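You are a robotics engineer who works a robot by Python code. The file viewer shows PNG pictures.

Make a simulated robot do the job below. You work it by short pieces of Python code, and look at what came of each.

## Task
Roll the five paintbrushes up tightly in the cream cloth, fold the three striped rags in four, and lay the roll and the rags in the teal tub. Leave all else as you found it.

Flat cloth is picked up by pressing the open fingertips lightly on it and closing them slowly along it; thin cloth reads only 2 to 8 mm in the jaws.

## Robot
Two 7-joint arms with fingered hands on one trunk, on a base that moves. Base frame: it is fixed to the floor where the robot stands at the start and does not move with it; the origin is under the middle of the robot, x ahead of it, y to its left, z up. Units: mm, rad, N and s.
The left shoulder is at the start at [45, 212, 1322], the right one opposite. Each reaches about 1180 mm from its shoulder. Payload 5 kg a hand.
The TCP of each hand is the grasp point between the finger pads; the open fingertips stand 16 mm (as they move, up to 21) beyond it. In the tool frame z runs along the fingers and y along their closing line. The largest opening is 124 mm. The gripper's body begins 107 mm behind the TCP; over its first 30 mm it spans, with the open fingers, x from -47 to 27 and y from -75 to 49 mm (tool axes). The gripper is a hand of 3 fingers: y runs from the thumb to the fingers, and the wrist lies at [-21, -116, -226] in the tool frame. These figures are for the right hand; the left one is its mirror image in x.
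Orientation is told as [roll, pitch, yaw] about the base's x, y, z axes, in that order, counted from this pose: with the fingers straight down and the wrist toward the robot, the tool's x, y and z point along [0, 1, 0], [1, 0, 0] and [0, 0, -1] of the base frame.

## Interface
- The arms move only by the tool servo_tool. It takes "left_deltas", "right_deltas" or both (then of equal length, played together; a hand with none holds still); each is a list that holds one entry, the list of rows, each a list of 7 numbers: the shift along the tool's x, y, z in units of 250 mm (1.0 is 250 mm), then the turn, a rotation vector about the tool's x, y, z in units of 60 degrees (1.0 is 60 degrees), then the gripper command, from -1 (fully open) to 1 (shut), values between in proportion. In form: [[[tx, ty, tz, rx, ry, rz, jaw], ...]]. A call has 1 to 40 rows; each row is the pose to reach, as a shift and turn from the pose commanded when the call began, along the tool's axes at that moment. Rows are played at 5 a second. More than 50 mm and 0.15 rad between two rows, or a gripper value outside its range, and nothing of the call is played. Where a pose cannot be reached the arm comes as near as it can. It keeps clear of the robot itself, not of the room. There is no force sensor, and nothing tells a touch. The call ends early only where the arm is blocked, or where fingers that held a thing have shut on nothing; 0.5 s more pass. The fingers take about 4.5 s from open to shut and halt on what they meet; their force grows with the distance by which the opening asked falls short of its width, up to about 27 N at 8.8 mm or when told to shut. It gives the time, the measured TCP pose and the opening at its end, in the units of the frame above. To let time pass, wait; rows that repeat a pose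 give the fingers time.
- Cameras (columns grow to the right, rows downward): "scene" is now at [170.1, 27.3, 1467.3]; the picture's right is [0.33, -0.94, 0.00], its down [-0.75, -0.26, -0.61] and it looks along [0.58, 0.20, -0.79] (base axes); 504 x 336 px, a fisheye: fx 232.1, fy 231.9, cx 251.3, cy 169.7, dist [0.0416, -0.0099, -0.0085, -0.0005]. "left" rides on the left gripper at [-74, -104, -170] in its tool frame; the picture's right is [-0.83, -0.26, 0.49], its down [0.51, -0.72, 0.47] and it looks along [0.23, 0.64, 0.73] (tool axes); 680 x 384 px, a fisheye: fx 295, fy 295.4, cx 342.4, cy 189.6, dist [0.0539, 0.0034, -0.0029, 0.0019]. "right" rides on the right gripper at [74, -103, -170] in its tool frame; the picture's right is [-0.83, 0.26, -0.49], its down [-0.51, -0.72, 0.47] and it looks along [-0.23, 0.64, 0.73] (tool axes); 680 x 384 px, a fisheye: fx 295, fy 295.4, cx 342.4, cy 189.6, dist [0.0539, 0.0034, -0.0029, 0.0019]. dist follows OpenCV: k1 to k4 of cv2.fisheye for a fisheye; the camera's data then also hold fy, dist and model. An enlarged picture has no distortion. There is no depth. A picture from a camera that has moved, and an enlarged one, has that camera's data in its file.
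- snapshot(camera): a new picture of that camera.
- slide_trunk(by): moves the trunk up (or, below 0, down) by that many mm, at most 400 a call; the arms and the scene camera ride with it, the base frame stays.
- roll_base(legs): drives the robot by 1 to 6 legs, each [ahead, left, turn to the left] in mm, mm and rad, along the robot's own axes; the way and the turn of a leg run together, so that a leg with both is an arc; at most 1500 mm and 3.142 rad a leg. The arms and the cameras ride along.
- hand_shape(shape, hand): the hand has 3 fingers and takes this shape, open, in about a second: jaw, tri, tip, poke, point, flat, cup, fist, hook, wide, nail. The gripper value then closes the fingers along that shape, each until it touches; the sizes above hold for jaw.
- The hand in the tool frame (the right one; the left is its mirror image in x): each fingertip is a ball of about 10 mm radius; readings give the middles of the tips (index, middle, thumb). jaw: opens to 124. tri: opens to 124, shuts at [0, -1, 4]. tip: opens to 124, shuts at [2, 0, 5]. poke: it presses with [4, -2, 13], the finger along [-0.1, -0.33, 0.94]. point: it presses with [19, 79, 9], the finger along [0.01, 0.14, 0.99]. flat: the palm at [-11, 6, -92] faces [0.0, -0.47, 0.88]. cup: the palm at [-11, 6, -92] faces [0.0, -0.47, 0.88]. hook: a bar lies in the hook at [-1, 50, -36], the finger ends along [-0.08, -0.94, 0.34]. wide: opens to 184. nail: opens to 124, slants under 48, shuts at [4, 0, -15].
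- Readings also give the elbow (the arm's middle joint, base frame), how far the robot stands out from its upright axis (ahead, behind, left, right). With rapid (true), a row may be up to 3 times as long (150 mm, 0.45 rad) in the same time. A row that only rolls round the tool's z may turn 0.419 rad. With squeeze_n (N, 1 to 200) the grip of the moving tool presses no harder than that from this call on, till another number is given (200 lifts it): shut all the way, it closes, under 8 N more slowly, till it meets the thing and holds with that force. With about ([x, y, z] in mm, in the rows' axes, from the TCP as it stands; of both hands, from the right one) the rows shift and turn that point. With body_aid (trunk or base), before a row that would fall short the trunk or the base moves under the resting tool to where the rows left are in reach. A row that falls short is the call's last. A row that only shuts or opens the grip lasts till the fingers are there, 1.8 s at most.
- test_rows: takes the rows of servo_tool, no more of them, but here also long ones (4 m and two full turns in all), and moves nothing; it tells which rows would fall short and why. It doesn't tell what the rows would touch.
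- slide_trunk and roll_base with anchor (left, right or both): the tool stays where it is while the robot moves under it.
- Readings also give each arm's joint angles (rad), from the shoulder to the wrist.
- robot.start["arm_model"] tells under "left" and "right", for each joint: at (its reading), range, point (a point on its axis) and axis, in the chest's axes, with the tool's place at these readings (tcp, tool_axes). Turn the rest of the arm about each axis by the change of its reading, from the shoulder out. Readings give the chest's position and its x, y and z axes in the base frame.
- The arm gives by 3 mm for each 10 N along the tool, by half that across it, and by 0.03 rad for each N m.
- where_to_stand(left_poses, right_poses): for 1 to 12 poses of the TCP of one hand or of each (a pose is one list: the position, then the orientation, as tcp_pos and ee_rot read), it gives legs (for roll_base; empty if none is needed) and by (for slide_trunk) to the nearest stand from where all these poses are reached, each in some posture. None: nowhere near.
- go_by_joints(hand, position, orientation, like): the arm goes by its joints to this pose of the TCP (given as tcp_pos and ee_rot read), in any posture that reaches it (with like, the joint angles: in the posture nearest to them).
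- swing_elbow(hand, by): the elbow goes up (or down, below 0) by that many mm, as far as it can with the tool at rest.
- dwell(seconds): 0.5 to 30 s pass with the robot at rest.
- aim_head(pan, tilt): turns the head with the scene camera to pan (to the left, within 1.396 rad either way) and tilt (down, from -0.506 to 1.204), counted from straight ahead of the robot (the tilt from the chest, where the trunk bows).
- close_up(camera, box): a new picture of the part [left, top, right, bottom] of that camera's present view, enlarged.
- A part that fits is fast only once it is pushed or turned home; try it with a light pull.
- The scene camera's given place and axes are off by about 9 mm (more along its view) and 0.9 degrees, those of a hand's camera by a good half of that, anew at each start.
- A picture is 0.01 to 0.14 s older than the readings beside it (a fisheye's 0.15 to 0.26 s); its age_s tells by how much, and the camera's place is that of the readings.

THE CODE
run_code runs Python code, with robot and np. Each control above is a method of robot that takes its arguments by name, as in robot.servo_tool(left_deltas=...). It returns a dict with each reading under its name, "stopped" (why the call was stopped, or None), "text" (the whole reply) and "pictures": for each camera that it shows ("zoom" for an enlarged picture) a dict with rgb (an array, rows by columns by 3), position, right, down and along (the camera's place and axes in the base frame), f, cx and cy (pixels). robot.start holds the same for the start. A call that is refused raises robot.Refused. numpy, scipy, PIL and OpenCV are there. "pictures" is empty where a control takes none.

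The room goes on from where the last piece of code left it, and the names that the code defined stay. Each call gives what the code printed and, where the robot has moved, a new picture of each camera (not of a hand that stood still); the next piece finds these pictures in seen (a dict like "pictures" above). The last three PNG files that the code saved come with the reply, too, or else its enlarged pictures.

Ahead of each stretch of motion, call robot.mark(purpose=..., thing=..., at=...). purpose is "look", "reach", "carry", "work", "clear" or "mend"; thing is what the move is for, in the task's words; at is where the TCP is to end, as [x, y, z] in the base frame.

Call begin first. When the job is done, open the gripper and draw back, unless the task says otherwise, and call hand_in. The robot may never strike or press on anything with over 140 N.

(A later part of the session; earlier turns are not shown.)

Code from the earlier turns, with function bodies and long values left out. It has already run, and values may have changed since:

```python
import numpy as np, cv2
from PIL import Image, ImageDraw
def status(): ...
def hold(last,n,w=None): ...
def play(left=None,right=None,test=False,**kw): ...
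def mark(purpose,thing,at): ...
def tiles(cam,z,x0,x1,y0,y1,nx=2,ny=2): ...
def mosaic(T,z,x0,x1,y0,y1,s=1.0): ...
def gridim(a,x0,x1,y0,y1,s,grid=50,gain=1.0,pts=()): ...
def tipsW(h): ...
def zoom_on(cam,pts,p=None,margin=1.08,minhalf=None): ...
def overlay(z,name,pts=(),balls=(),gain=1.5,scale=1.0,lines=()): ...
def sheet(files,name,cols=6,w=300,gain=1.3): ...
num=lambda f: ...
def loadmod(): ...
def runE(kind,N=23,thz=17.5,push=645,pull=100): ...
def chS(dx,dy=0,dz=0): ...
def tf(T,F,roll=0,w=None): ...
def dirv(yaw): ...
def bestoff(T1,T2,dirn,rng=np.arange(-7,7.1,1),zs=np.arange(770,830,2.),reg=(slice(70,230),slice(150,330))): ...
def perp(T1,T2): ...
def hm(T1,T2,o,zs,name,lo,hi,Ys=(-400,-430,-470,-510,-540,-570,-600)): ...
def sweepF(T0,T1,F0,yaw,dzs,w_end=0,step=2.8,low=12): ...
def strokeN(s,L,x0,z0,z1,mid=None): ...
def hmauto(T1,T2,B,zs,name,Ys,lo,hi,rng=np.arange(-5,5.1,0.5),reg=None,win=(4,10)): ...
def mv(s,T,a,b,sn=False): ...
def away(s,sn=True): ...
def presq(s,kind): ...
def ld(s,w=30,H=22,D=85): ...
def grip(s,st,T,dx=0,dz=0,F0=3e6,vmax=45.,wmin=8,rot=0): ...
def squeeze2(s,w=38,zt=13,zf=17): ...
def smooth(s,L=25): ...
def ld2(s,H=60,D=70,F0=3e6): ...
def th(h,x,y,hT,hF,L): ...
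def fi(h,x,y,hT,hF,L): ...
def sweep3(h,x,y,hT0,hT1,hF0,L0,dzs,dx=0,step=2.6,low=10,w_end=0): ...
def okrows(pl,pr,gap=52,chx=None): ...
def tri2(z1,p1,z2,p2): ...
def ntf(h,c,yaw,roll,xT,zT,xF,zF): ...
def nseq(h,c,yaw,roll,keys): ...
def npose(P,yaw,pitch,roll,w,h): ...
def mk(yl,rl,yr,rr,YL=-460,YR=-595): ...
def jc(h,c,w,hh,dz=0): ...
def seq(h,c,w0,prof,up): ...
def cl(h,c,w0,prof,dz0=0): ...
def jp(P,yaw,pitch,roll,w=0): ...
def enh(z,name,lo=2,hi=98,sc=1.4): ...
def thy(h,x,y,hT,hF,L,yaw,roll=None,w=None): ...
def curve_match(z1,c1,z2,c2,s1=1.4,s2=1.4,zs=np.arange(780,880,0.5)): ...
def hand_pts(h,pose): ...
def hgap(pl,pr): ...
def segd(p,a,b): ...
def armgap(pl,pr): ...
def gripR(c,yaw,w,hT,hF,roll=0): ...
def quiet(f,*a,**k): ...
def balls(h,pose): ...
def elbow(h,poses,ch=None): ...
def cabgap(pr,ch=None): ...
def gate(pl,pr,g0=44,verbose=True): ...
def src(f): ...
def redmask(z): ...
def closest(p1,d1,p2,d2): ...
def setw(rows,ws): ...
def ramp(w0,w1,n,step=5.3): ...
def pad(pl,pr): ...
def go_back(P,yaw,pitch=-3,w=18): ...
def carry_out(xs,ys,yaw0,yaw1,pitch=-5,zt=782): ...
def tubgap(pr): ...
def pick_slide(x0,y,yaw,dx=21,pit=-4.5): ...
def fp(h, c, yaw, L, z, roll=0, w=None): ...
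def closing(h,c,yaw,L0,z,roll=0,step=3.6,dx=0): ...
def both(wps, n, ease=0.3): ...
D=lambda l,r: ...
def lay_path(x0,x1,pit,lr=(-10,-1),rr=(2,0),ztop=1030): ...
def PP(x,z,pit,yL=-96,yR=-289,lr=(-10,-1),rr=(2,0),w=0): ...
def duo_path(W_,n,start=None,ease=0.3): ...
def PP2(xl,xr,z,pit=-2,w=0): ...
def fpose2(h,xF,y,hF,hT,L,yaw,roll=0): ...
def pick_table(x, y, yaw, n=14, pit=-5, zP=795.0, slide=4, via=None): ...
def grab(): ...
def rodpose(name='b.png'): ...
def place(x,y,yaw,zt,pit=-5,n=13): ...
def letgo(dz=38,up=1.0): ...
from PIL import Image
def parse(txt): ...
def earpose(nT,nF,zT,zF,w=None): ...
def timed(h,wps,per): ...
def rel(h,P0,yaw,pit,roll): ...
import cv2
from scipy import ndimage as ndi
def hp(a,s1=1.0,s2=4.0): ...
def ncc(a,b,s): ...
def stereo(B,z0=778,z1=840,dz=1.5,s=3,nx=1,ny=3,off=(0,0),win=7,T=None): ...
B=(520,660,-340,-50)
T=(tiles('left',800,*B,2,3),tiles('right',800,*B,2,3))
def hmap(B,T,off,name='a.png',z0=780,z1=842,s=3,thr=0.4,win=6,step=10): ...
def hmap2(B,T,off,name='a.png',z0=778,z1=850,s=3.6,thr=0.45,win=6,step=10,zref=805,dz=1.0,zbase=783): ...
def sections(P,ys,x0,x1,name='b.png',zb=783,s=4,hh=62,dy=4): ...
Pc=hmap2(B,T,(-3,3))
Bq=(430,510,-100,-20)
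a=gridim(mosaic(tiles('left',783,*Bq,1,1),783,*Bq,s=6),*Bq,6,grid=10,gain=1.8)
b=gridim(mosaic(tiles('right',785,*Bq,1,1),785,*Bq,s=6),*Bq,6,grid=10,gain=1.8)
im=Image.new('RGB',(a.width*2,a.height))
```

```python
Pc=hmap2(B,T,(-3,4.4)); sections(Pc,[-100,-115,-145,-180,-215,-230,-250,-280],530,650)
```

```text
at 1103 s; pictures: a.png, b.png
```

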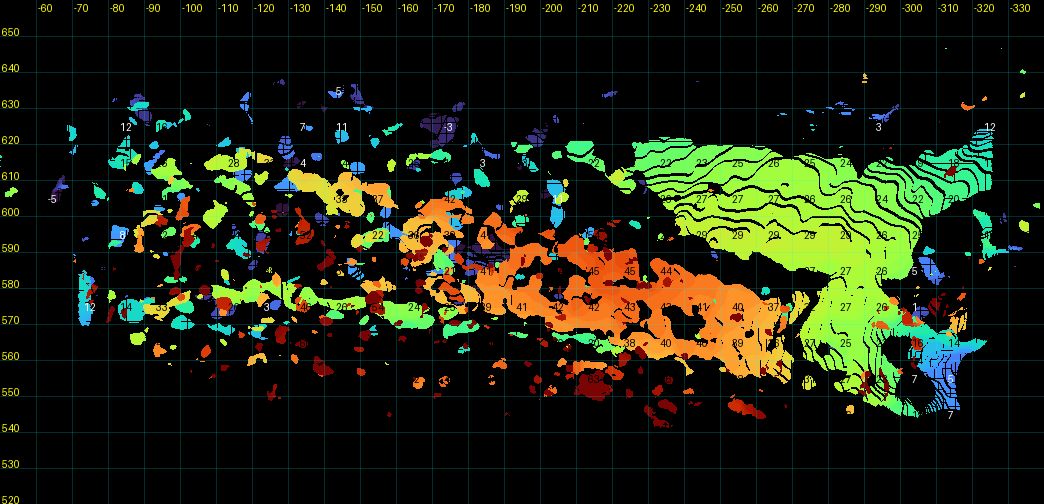

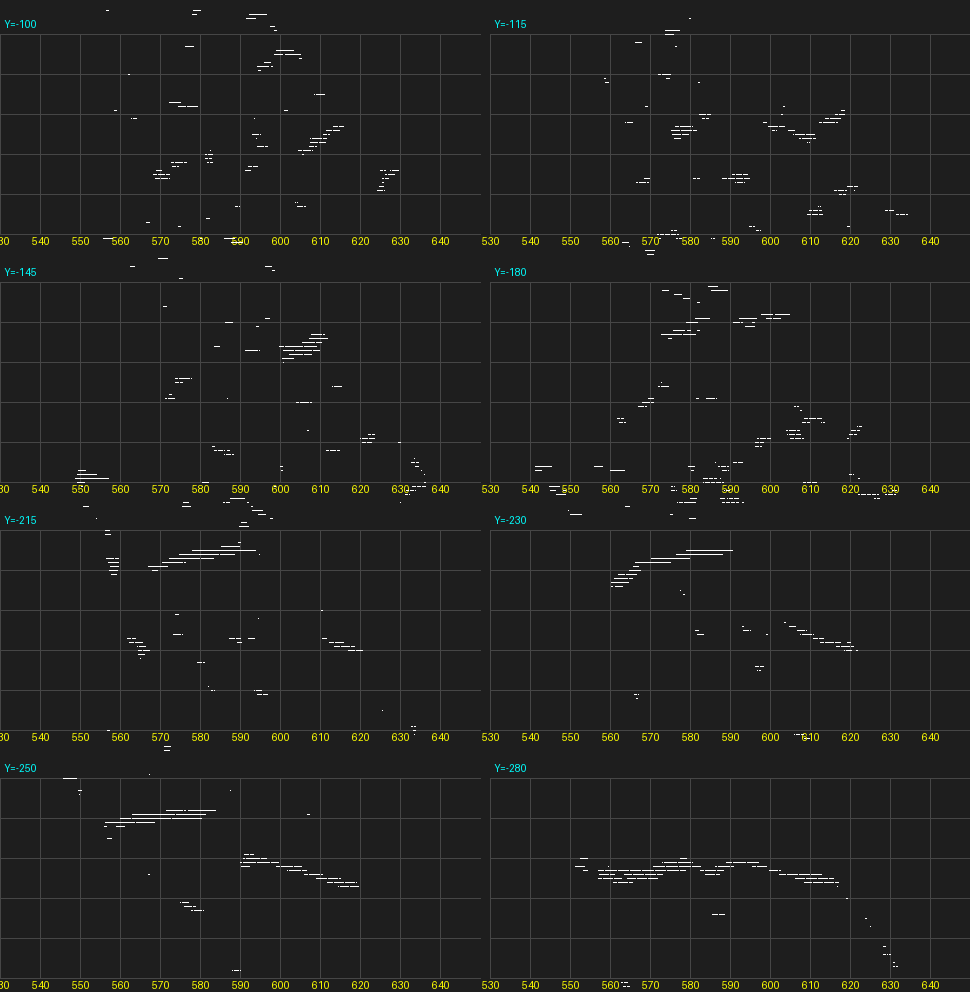

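```python
def TF(h,xT,hT,xF,hF,y,yaw,roll,w=None):
    zb=783 if h=='right' else 781
    t=np.tan(np.radians(yaw)); xm=(xT+xF)/2
    return tuple(tf((xT,y+(xT-xm)*t,zb+hT),(xF,y+(xF-xm)*t,zb+hF),roll=roll,w=w))
yR=-232
pr=timed('right',[TF('right',545,75,612,72,-255,3,2),TF('right',541,50,621,46,yR,3,3),TF('right',541,45,620,41,yR,3,3)],[4,4,2])
seq=[(541,44,615,40.5),(541,44,610,40.5),(541,44,605,40.5),(541,45,600,41),(541,47,595,42.5),(541.5,49,590.5,45),(542,51,586,48),(542.5,53,581.5,51),(543,55,577,54),(543.5,57,573,56.5),(544.5,58.5,569,58),(545.5,59,565.5,59)]
pr+=[TF('right',*q,yR,3,3) for q in seq]; pr+=hold(pr[-1],2,0)
pl=timed('left',[TF('left',570,95,622,92,-80,-17,-7),TF('left',560,75,630,72,-85,-20,-10)],[4,5])
pl,pr=pad(pl,pr)
if gate(pl,pr):
    mark('reach','cream cloth',tuple(pr[-1][0]))
    play(pl,pr); status()
    z=zoom_on('left',[(540,-170,780),(540,-330,780),(640,-330,780),(560,-230,865),(640,-170,780)]); overlay(z,'b.png',gain=1.5,scale=1.2)
    z=zoom_on('right',[(540,-60,780),(540,-230,780),(640,-60,780),(560,-230,865)]); overlay(z,'a.png',gain=1.5,scale=1.2)
    z=zoom_on('scene',[(540,-60,785),(680,-60,785),(540,-330,785),(680,-330,825)]); overlay(z,'c.png',gain=1.25,scale=1.8)
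```

```text
left err 0.1 margin [1.5, 1.0, 0.85, 0.46, 2.29, 0.66, 1.4] elbowY 398.0 wristY -37.0 max dw 4.0
right err 0.2 margin [1.71, 1.11, 1.89, 0.42, 2.32, 0.73, 2.35] elbowY -541.0 wristY -308.0 max dw 5.1
camgap 79 | hgap 79 arm 179 cab 187 -> True
left W [595.1 -84.2 860.7] ypr [-19.7   2.2  -9.8] w 54.0 | cmd-meas [ 0.3 -0.2 -1.9] [-0.1  0.2 -0.3] elbow [ 478.  437. 1189.] q [1.43, 0.69, -1.7, 2.01, 0.53, -1.07, 1.49]
right W [ 556.3 -232.2  845.5] ypr [3.2 0.  3. ] w 0.0 | cmd-meas [-0.7 -0.   0.9] [ 0.   0.  -0.2] elbow [  81. -520. 1005.] q [0.55, 0.75, -0.66, 2.09, 0.46, -1.22, 0.65]
t 1108.3 stopped None trunk [-528.0, 35.0]
at 1108 s; pictures: scene, right, left, b.png, a.png, c.png
```

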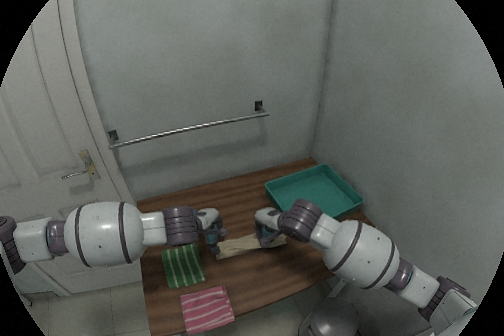

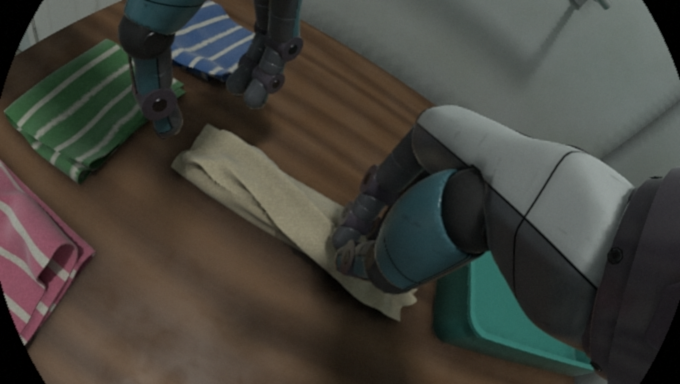

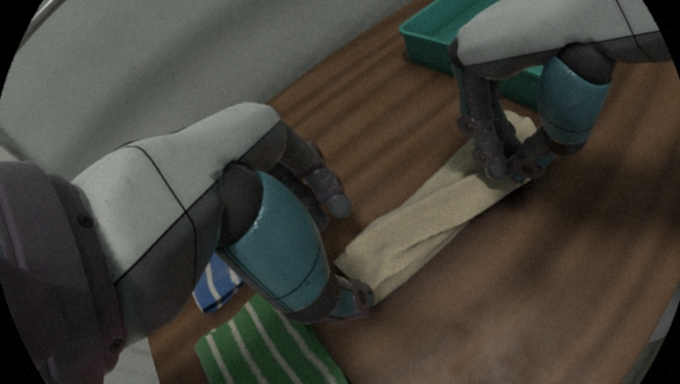

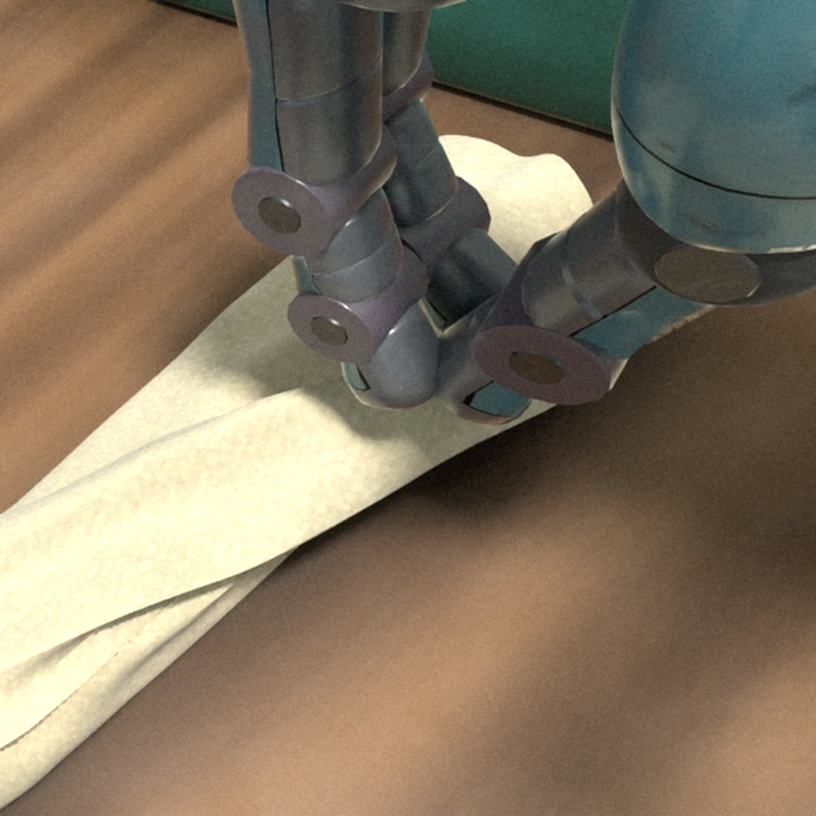

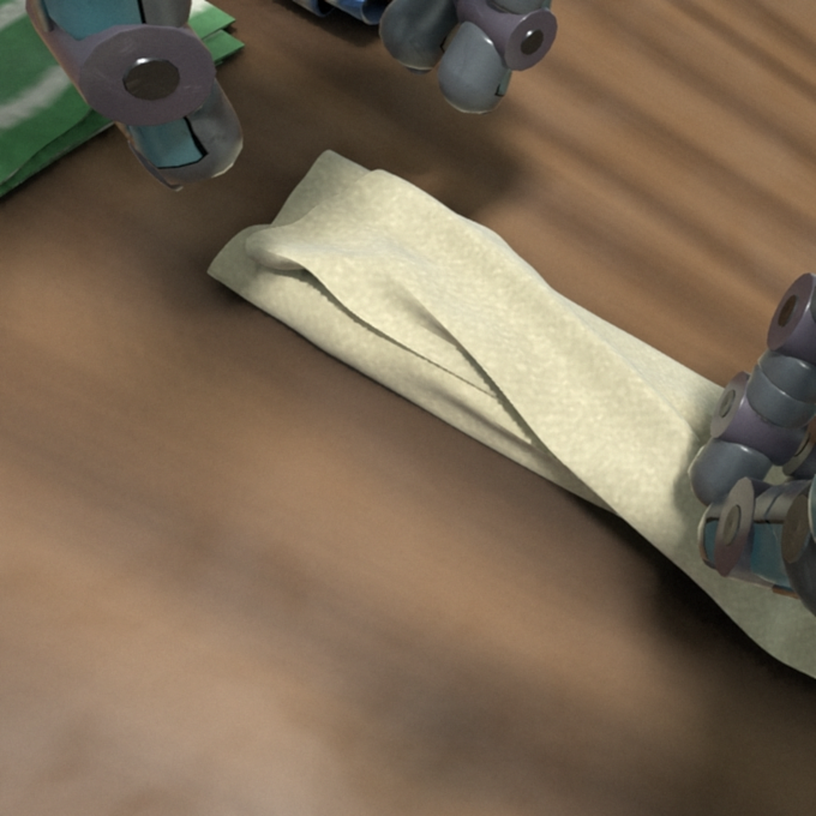

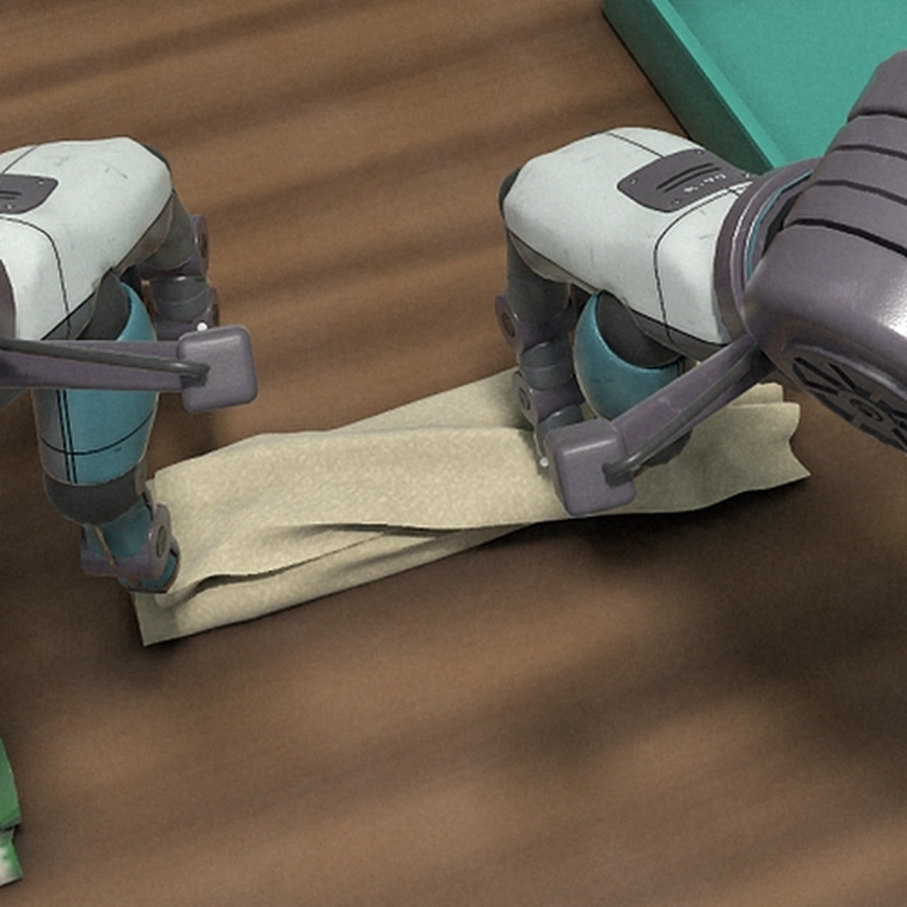

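```python
B=(520,660,-340,-50)
def stereo_now(B,oy=4.4,oxs=np.arange(-6,1.1,0.75),roi=None,nx=2,ny=3,**kw):
    T=(tiles('left',800,*B,nx,ny),tiles('right',800,*B,nx,ny)); print([np.round(t[0]['position']).tolist() for t in T])
    best=[]
    for ox in oxs:
        zs,C,_=stereo(B,795,835,2.5,off=(ox,oy),T=T); M=C.max(0); best.append((round(float(np.mean(np.sort(M.ravel())[-M.size//5:])),3),float(ox)))
    print(best); ox=max(best)[1]
    return T,hmap2(B,T,(ox,oy),**kw)
T,Pc=stereo_now(B); sections(Pc,[-90,-110,-130,-150,-170,-190,-210,-280],530,650)
gridim(mosaic(T[1],815,*B,s=3.6),*B,3.6,grid=10,gain=1.4).save('c.png')
```

```text
[[489.0, -90.0, 1047.0], [450.0, -170.0, 1018.0]]
[(0.466, -6.0), (0.467, -5.25), (0.482, -4.5), (0.526, -3.75), (0.589, -3.0), (0.62, -2.25), (0.639, -1.5), (0.728, -0.75), (0.678, 0.0), (0.628, 0.75)]
at 1108 s; pictures: a.png, b.png, c.png
```

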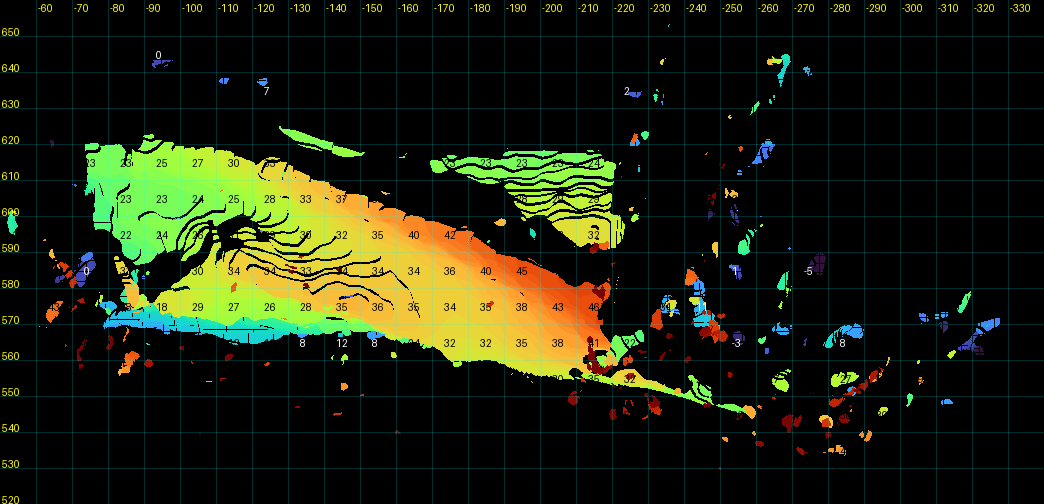

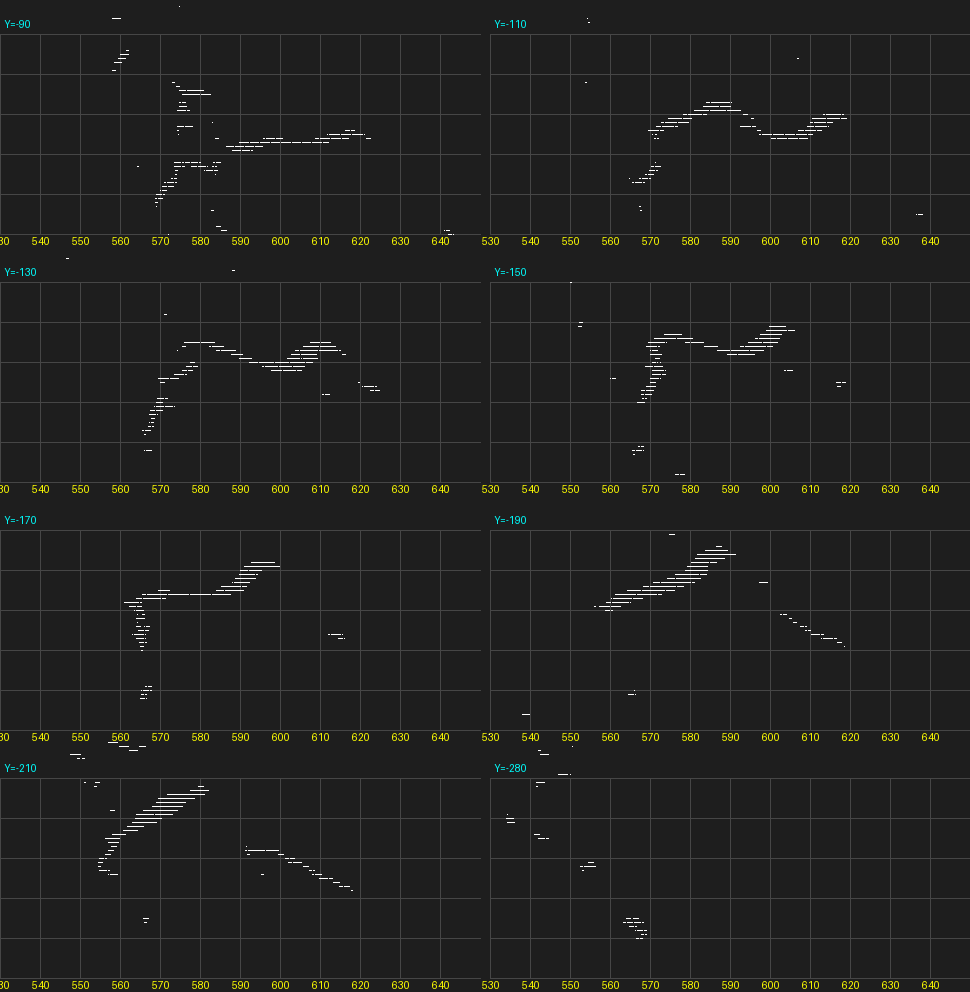

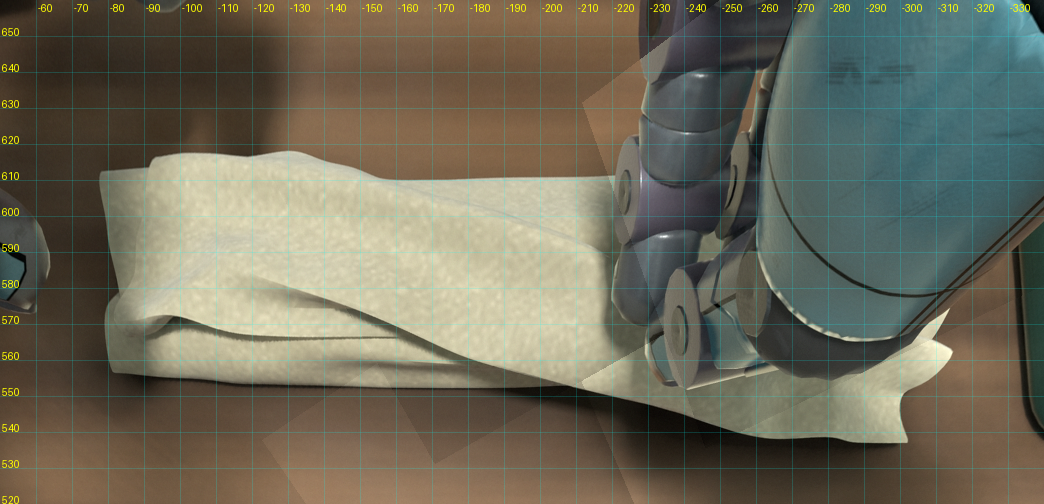

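```python
yR=-226
seq=[(545,61,571,61),(544,62,575,62),(543,62,579.5,62),(542,61,584,61),(541,58,588.5,59),(540,54,593,55),(538.5,48,596.5,49),(536,43,599,44),(533,39,598,41),
     (530,37,594,40.5),(529,35,589,40.5),(529,33,584,40.5),(529,32,579,40),(529,31,574,39),(529.5,30,569.5,37.5),(530,29,565,35.5),(531,28.5,561,33),(532.5,28,557.5,30.5),(534.5,28,555,29)]
pr=[TF('right',*q,yR+(-6 if i==0 else -4 if i==1 else -2 if i==2 else 0),3,3) for i,q in enumerate(seq)]; pr+=hold(pr[-1],2,0)
if gate(None,pr):
    mark('mend','cream cloth',tuple(pr[-1][0]))
    play(None,pr); status()
    z=zoom_on('left',[(520,-170,780),(520,-330,780),(640,-330,780),(540,-230,845),(640,-170,780)]); overlay(z,'b.png',gain=1.4,scale=1.2)
    z=zoom_on('right',[(530,-60,780),(520,-230,780),(640,-60,780),(540,-230,845)]); overlay(z,'a.png',gain=1.5,scale=1.2)
    z=zoom_on('scene',[(520,-60,785),(660,-60,785),(520,-330,785),(660,-330,825)]); overlay(z,'c.png',gain=1.25,scale=1.8)
```

```text
right err 0.2 margin [1.55, 1.13, 1.9, 0.4, 2.4, 0.78, 2.28] elbowY -519.0 wristY -271.0 max dw 6.0 | hgap 84 arm 178 cab 146 -> True
left W [595.1 -84.2 860.7] ypr [-19.7   2.2  -9.8] w 54.0 | cmd-meas [ 0.3 -0.2 -1.9] [-0.1  0.2 -0.3] elbow [ 478.  437. 1189.] q [1.43, 0.69, -1.7, 2.01, 0.53, -1.07, 1.49]
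right W [ 544.8 -225.1  814.8] ypr [ 3.1 -3.   2.9] w 0.0 | cmd-meas [-0.3 -1.1  1.1] [ 0.1  0.2 -0.1] elbow [  55. -515.  996.] q [0.48, 0.75, -0.67, 2.09, 0.35, -1.12, 0.68]
t 1113.7 stopped None trunk [-528.0, 35.0]
at 1115 s; pictures: scene, right, b.png, a.png, c.png
```

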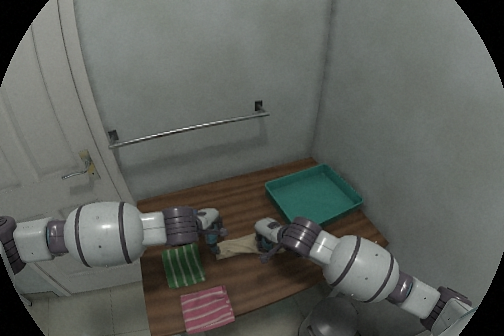

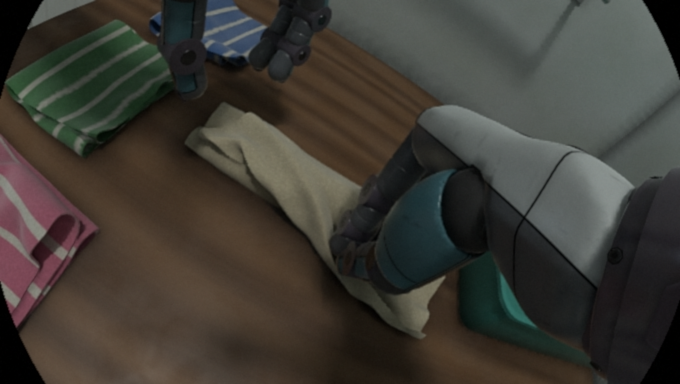

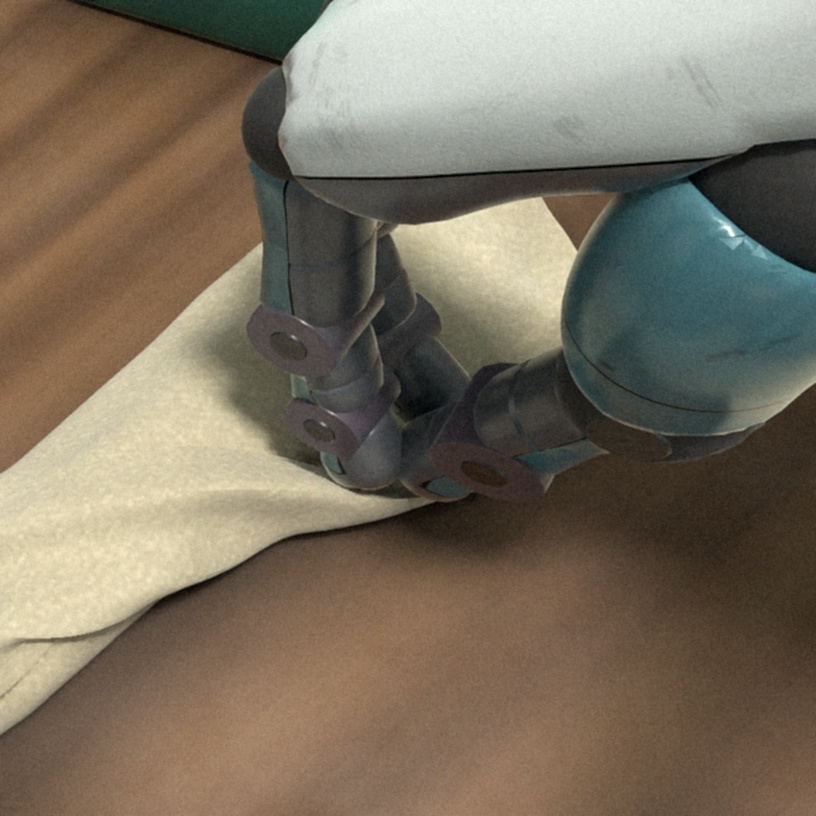

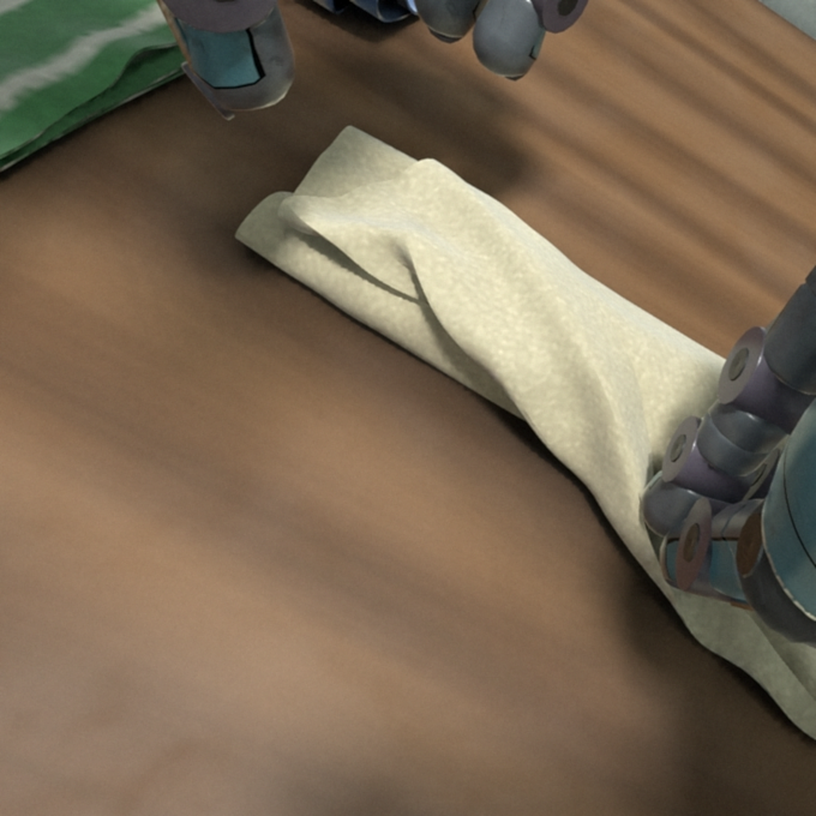

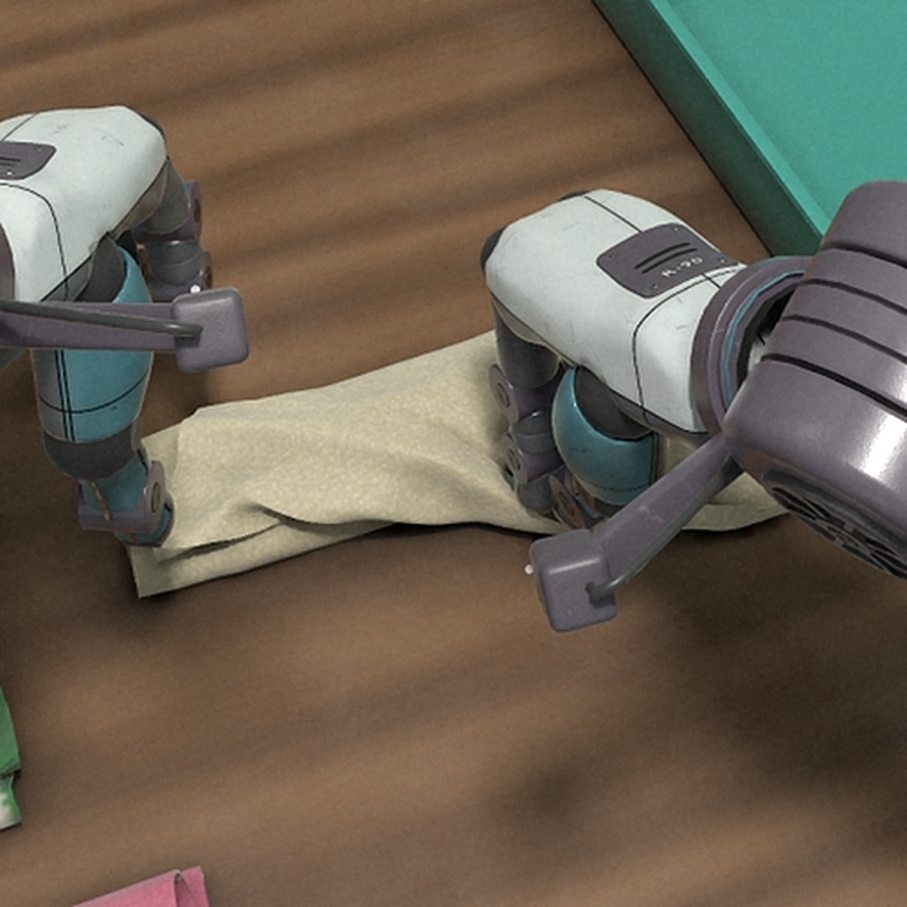

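```python
B=(510,650,-340,-50)
T,Pc=stereo_now(B,oxs=np.arange(-3,1.1,0.5)); sections(Pc,[-95,-110,-130,-150,-170,-190,-205,-295],520,640)
gridim(mosaic(T[1],805,*B,s=3.6),*B,3.6,grid=10,gain=1.4).save('c.png')
```

```text
[[489.0, -90.0, 1047.0], [430.0, -164.0, 982.0]]
[(0.545, -3.0), (0.551, -2.5), (0.545, -2.0), (0.549, -1.5), (0.564, -1.0), (0.568, -0.5), (0.61, 0.0), (0.629, 0.5), (0.634, 1.0)]
at 1115 s; pictures: a.png, b.png, c.png
```

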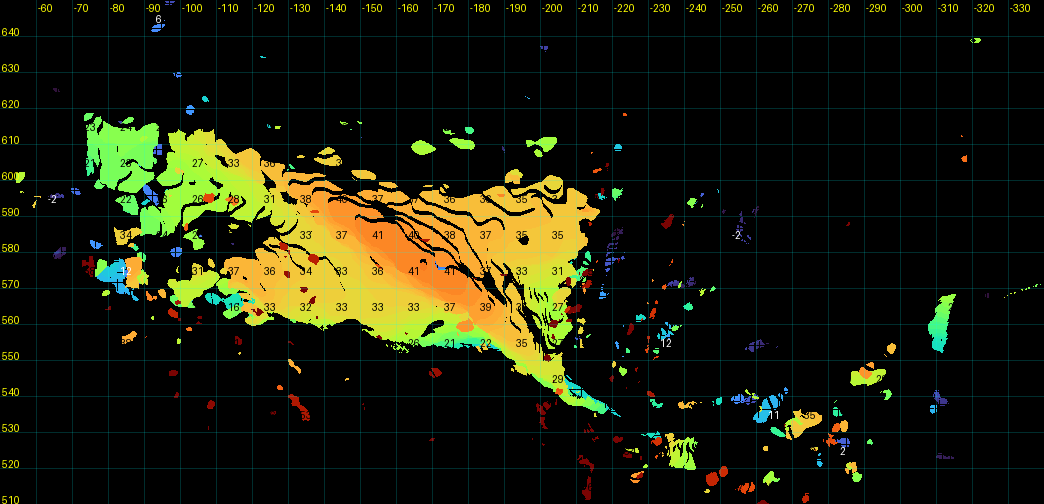

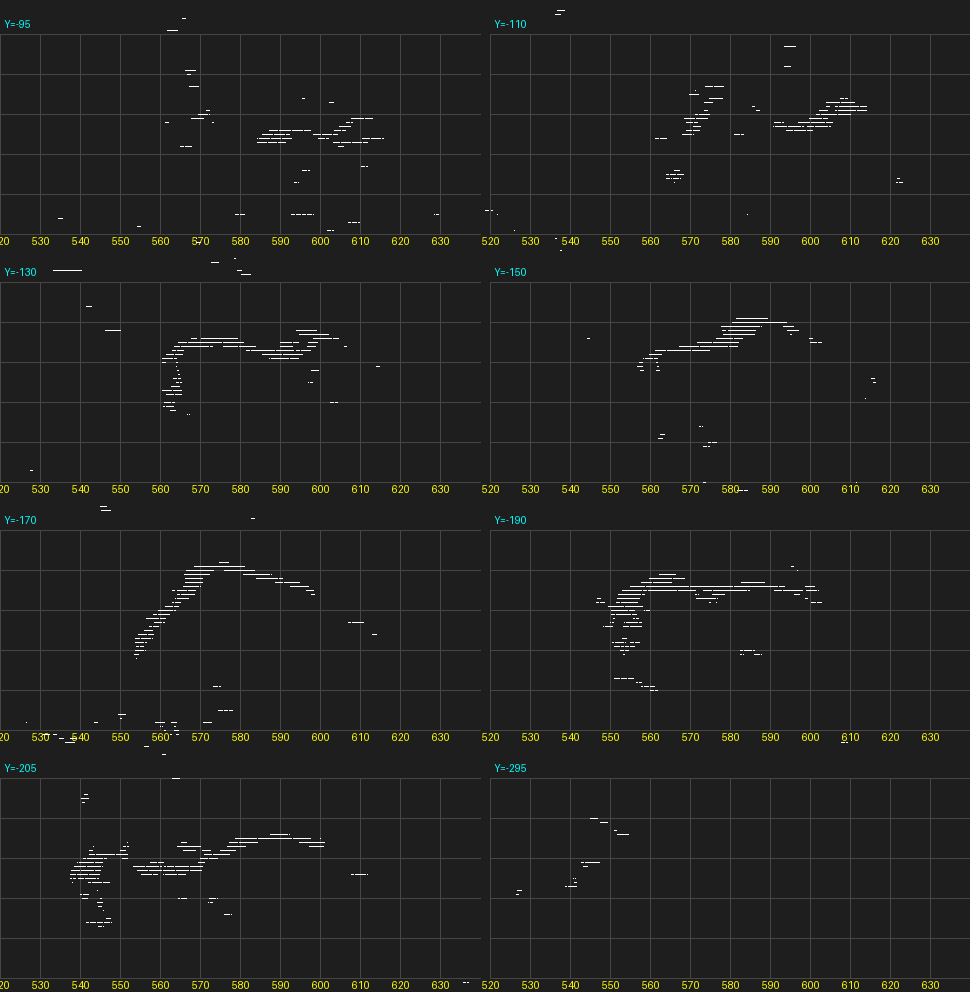

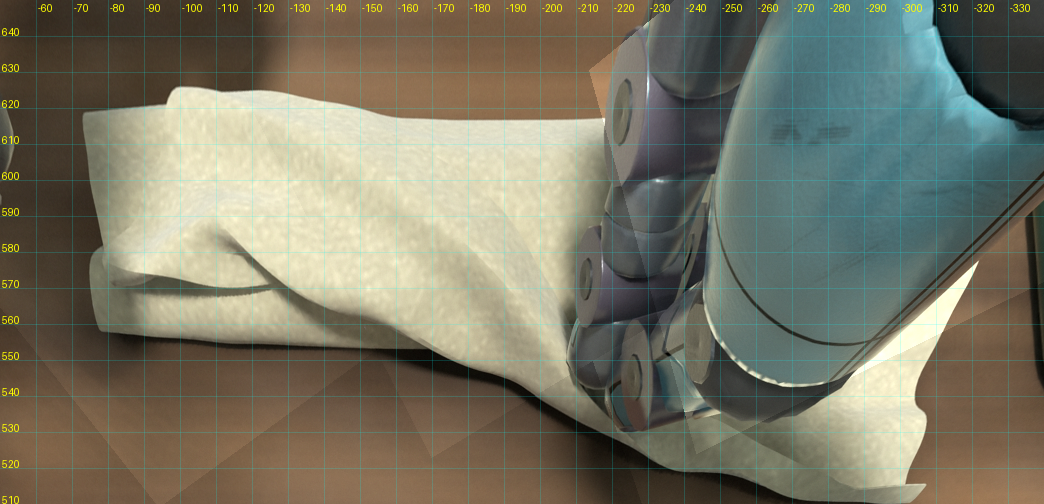

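```python
def FS(h,xF,y,hF,L,pit,yaw,roll):
    zb=783 if h=='right' else 779.3
    F=np.array([xF,y,zb+hF]); d=dirv(yaw); T_=F-np.array([d[0],d[1],0])*L*np.cos(np.radians(pit))+[0,0,L*np.sin(np.radians(pit))]
    return tuple(tf(T_,F,roll=roll))
pr=timed('right',[jp((537,-233,802),7,0,8),jp((528,-241,797.5),10,0,10)],[3,3])
yL=-118
pl=timed('left',[FS('left',628,-105,58,58,15,-22,-10),FS('left',624,yL,42,50,20,-22,-10),FS('left',616,yL,38.3,50,20,-22,-10)],[3,3,1])
pl+=[FS('left',x,yL,h_,50,20,-22,-10) for x,h_ in ((608,38),(600,38),(592,38),(584,38),(576,36.5),(568,33.5),(561,29),(555,24),(549,19),(542,15.5),(534,14),(526,13.8))]
pl,pr=pad(pl,pr)
if gate(pl,pr):
    mark('work','cream cloth',tuple(pl[-1][0]))
    play(pl,pr); status(); print(tipsW('left'))
    z=zoom_on('left',[(500,-170,780),(500,-330,780),(640,-330,780),(540,-230,825),(640,-130,780)]); overlay(z,'b.png',gain=1.4,scale=1.2)
    z=zoom_on('right',[(510,-60,780),(510,-230,780),(640,-60,780),(540,-230,825)]); overlay(z,'a.png',gain=1.5,scale=1.2)
    z=zoom_on('scene',[(500,-60,785),(660,-60,785),(500,-330,785),(660,-330,825)]); overlay(z,'c.png',gain=1.25,scale=1.8)
```

```text
left err 0.3 margin [1.46, 0.96, 0.8, 0.56, 1.86, 0.9, 1.57] elbowY 376.0 wristY -40.0 max dw 5.5
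right err 0.1 margin [1.64, 1.17, 1.9, 0.44, 2.21, 0.92, 2.35] elbowY -548.0 wristY -321.0 max dw 0.0
camgap 94 | hgap 68 arm 188 cab 170 -> True
left W [ 505.8 -109.   810.7] ypr [-21.7  19.3  -9.7] w 28.6 | cmd-meas [ 0.  -0.1 -5. ] [-0.   0.8 -0.2] elbow [ 494.  386. 1173.] q [1.42, 0.57, -1.76, 1.96, 0.81, -1.13, 1.44]
right W [ 527.8 -241.4  801.7] ypr [10.   0.2  9.9] w 0.0 | cmd-meas [ 0.3 -0.4  0.1] [ 0.1 -0.2 -0. ] elbow [  45. -547. 1027.] q [0.49, 0.85, -0.66, 2.03, 0.65, -0.96, 0.52]
t 1119.3 stopped None trunk [-528.0, 35.0]
[[ 522.4 -126.7  799.7]
 [ 529.  -102.7  797. ]
 [ 481.7  -99.6  816.3]]
at 1119 s; pictures: scene, right, left, b.png, a.png, c.png
```

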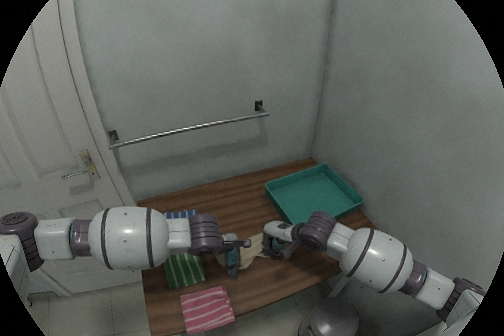

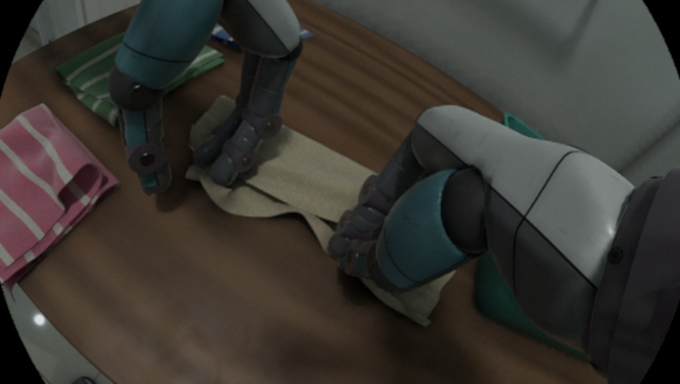

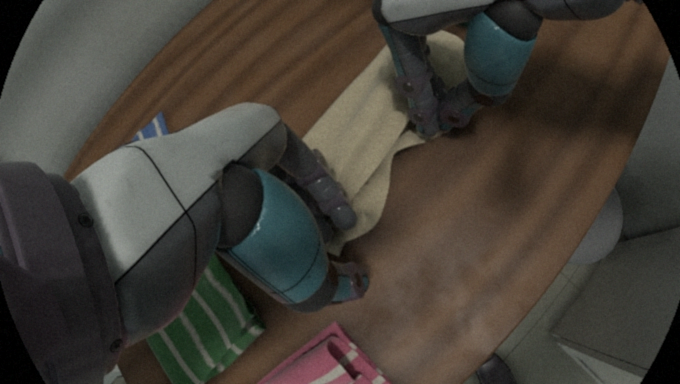

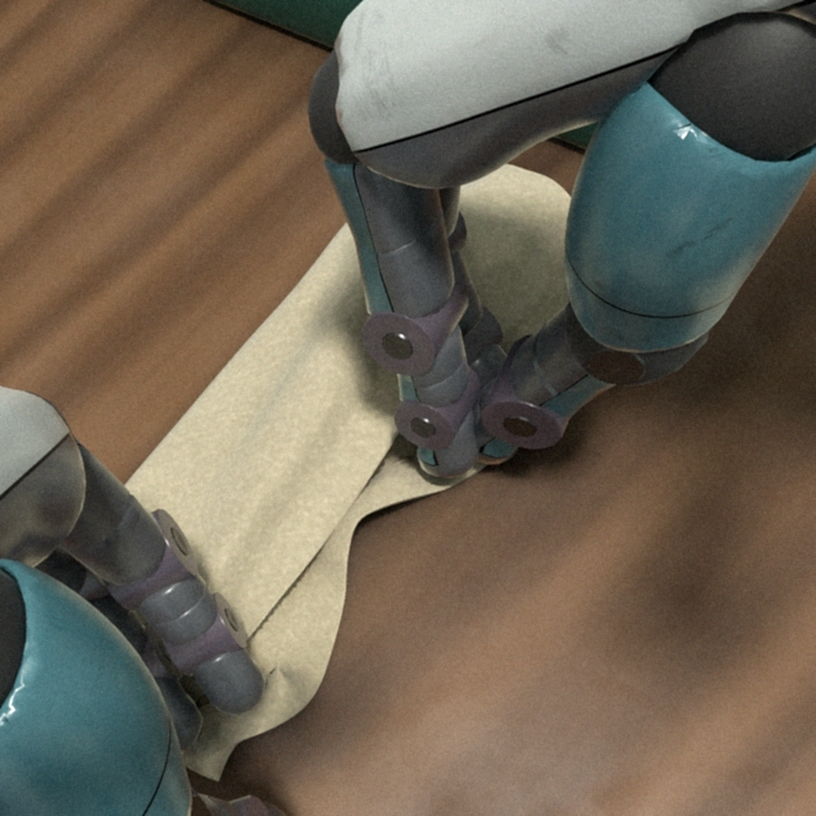

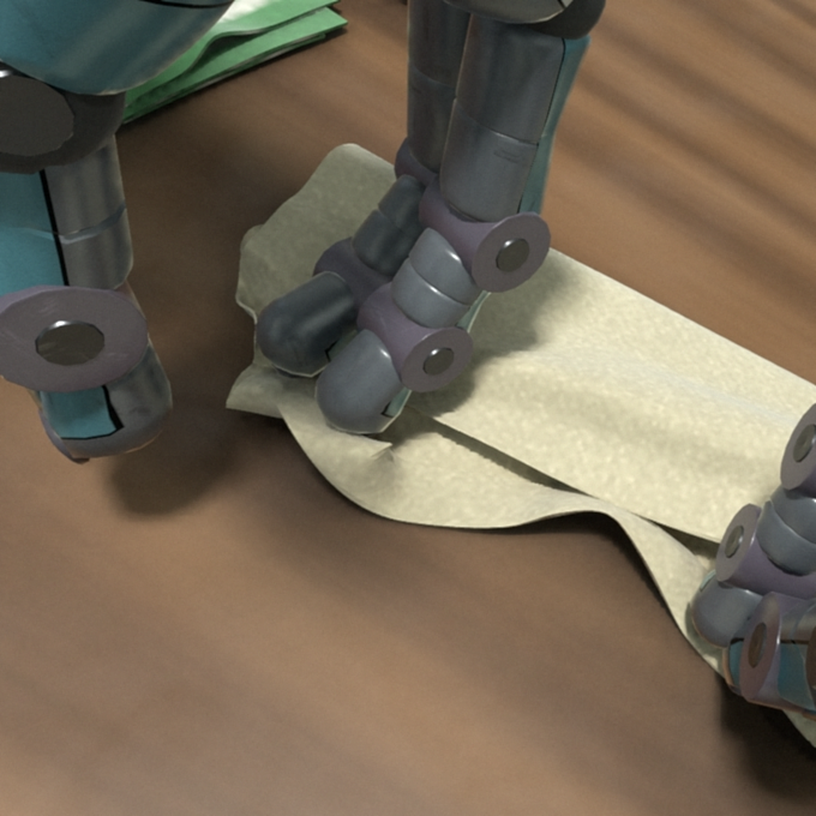

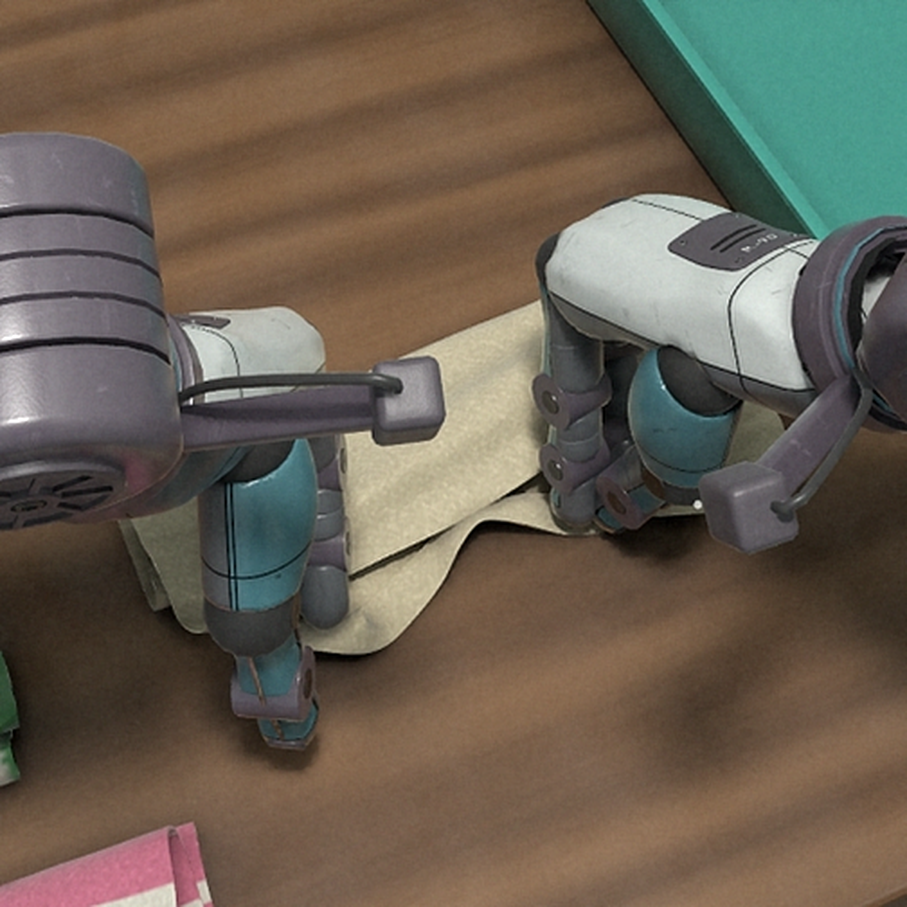

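```python
pl=timed('left',[FS('left',523,-117,28,52,17,-21,-9),FS('left',545,-105,62,64,8,-16,-6),fp('left',(580,-80),-8,90,862,roll=-3)],[2,3,5])
pr=timed('right',[jp((527,-243,810),10,0,9,10),jp((545,-262,845),8,0,5,26),fp('right',(580,-305),2,73,866,roll=0)],[2,3,5])
if gate(pl,pr):
    mark('clear','cream cloth',tuple(pr[-1][0]))
    play(pl,pr); status()
    B=(490,650,-345,-45)
    T,Pc=stereo_now(B,oy=4.0,oxs=np.arange(-4.5,0.1,0.5),s=3.4); sections(Pc,[-85,-110,-150,-190,-230,-270,-295,-310],510,630)
    gridim(mosaic(T[1],798,*B,s=3.4),*B,3.4,grid=10,gain=1.4).save('c.png')
```

```text
left err 0.2 margin [1.51, 0.98, 0.8, 0.4, 2.08, 0.63, 1.29] elbowY 388.0 wristY -40.0 max dw 5.2
right err 0.2 margin [1.64, 1.25, 1.91, 0.43, 2.21, 0.83, 2.4] elbowY -556.0 wristY -330.0 max dw 5.4
camgap 88 | hgap 70 arm 186 cab 188 -> True
left W [579.7 -79.2 869.1] ypr [-7.9 -0.6 -2.9] w 69.1 | cmd-meas [ 0.3 -0.5 -2. ] [-0.1  0.  -0.1] elbow [ 494.  401. 1190.] q [1.46, 0.61, -1.76, 2.07, 0.44, -1.38, 1.72]
right W [ 580.  -304.4  869.6] ypr [ 2.  -0.9 -0.1] w 52.4 | cmd-meas [-0.1 -0.6  1.5] [0.1 0.1 0. ] elbow [  83. -554. 1042.] q [0.61, 0.84, -0.62, 2.05, 0.53, -1.18, 0.6]
t 1122.5 stopped None trunk [-528.0, 35.0]
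[[465.0, -127.0, 1044.0], [472.0, -231.0, 1037.0]]
[(0.45, -4.5), (0.459, -4.0), (0.474, -3.5), (0.5, -3.0), (0.546, -2.5), (0.658, -2.0), (0.808, -1.5), (0.824, -1.0), (0.754, -0.5), (0.67, 0.0)]
at 1122 s; pictures: scene, right, left, a.png, b.png, c.png
```

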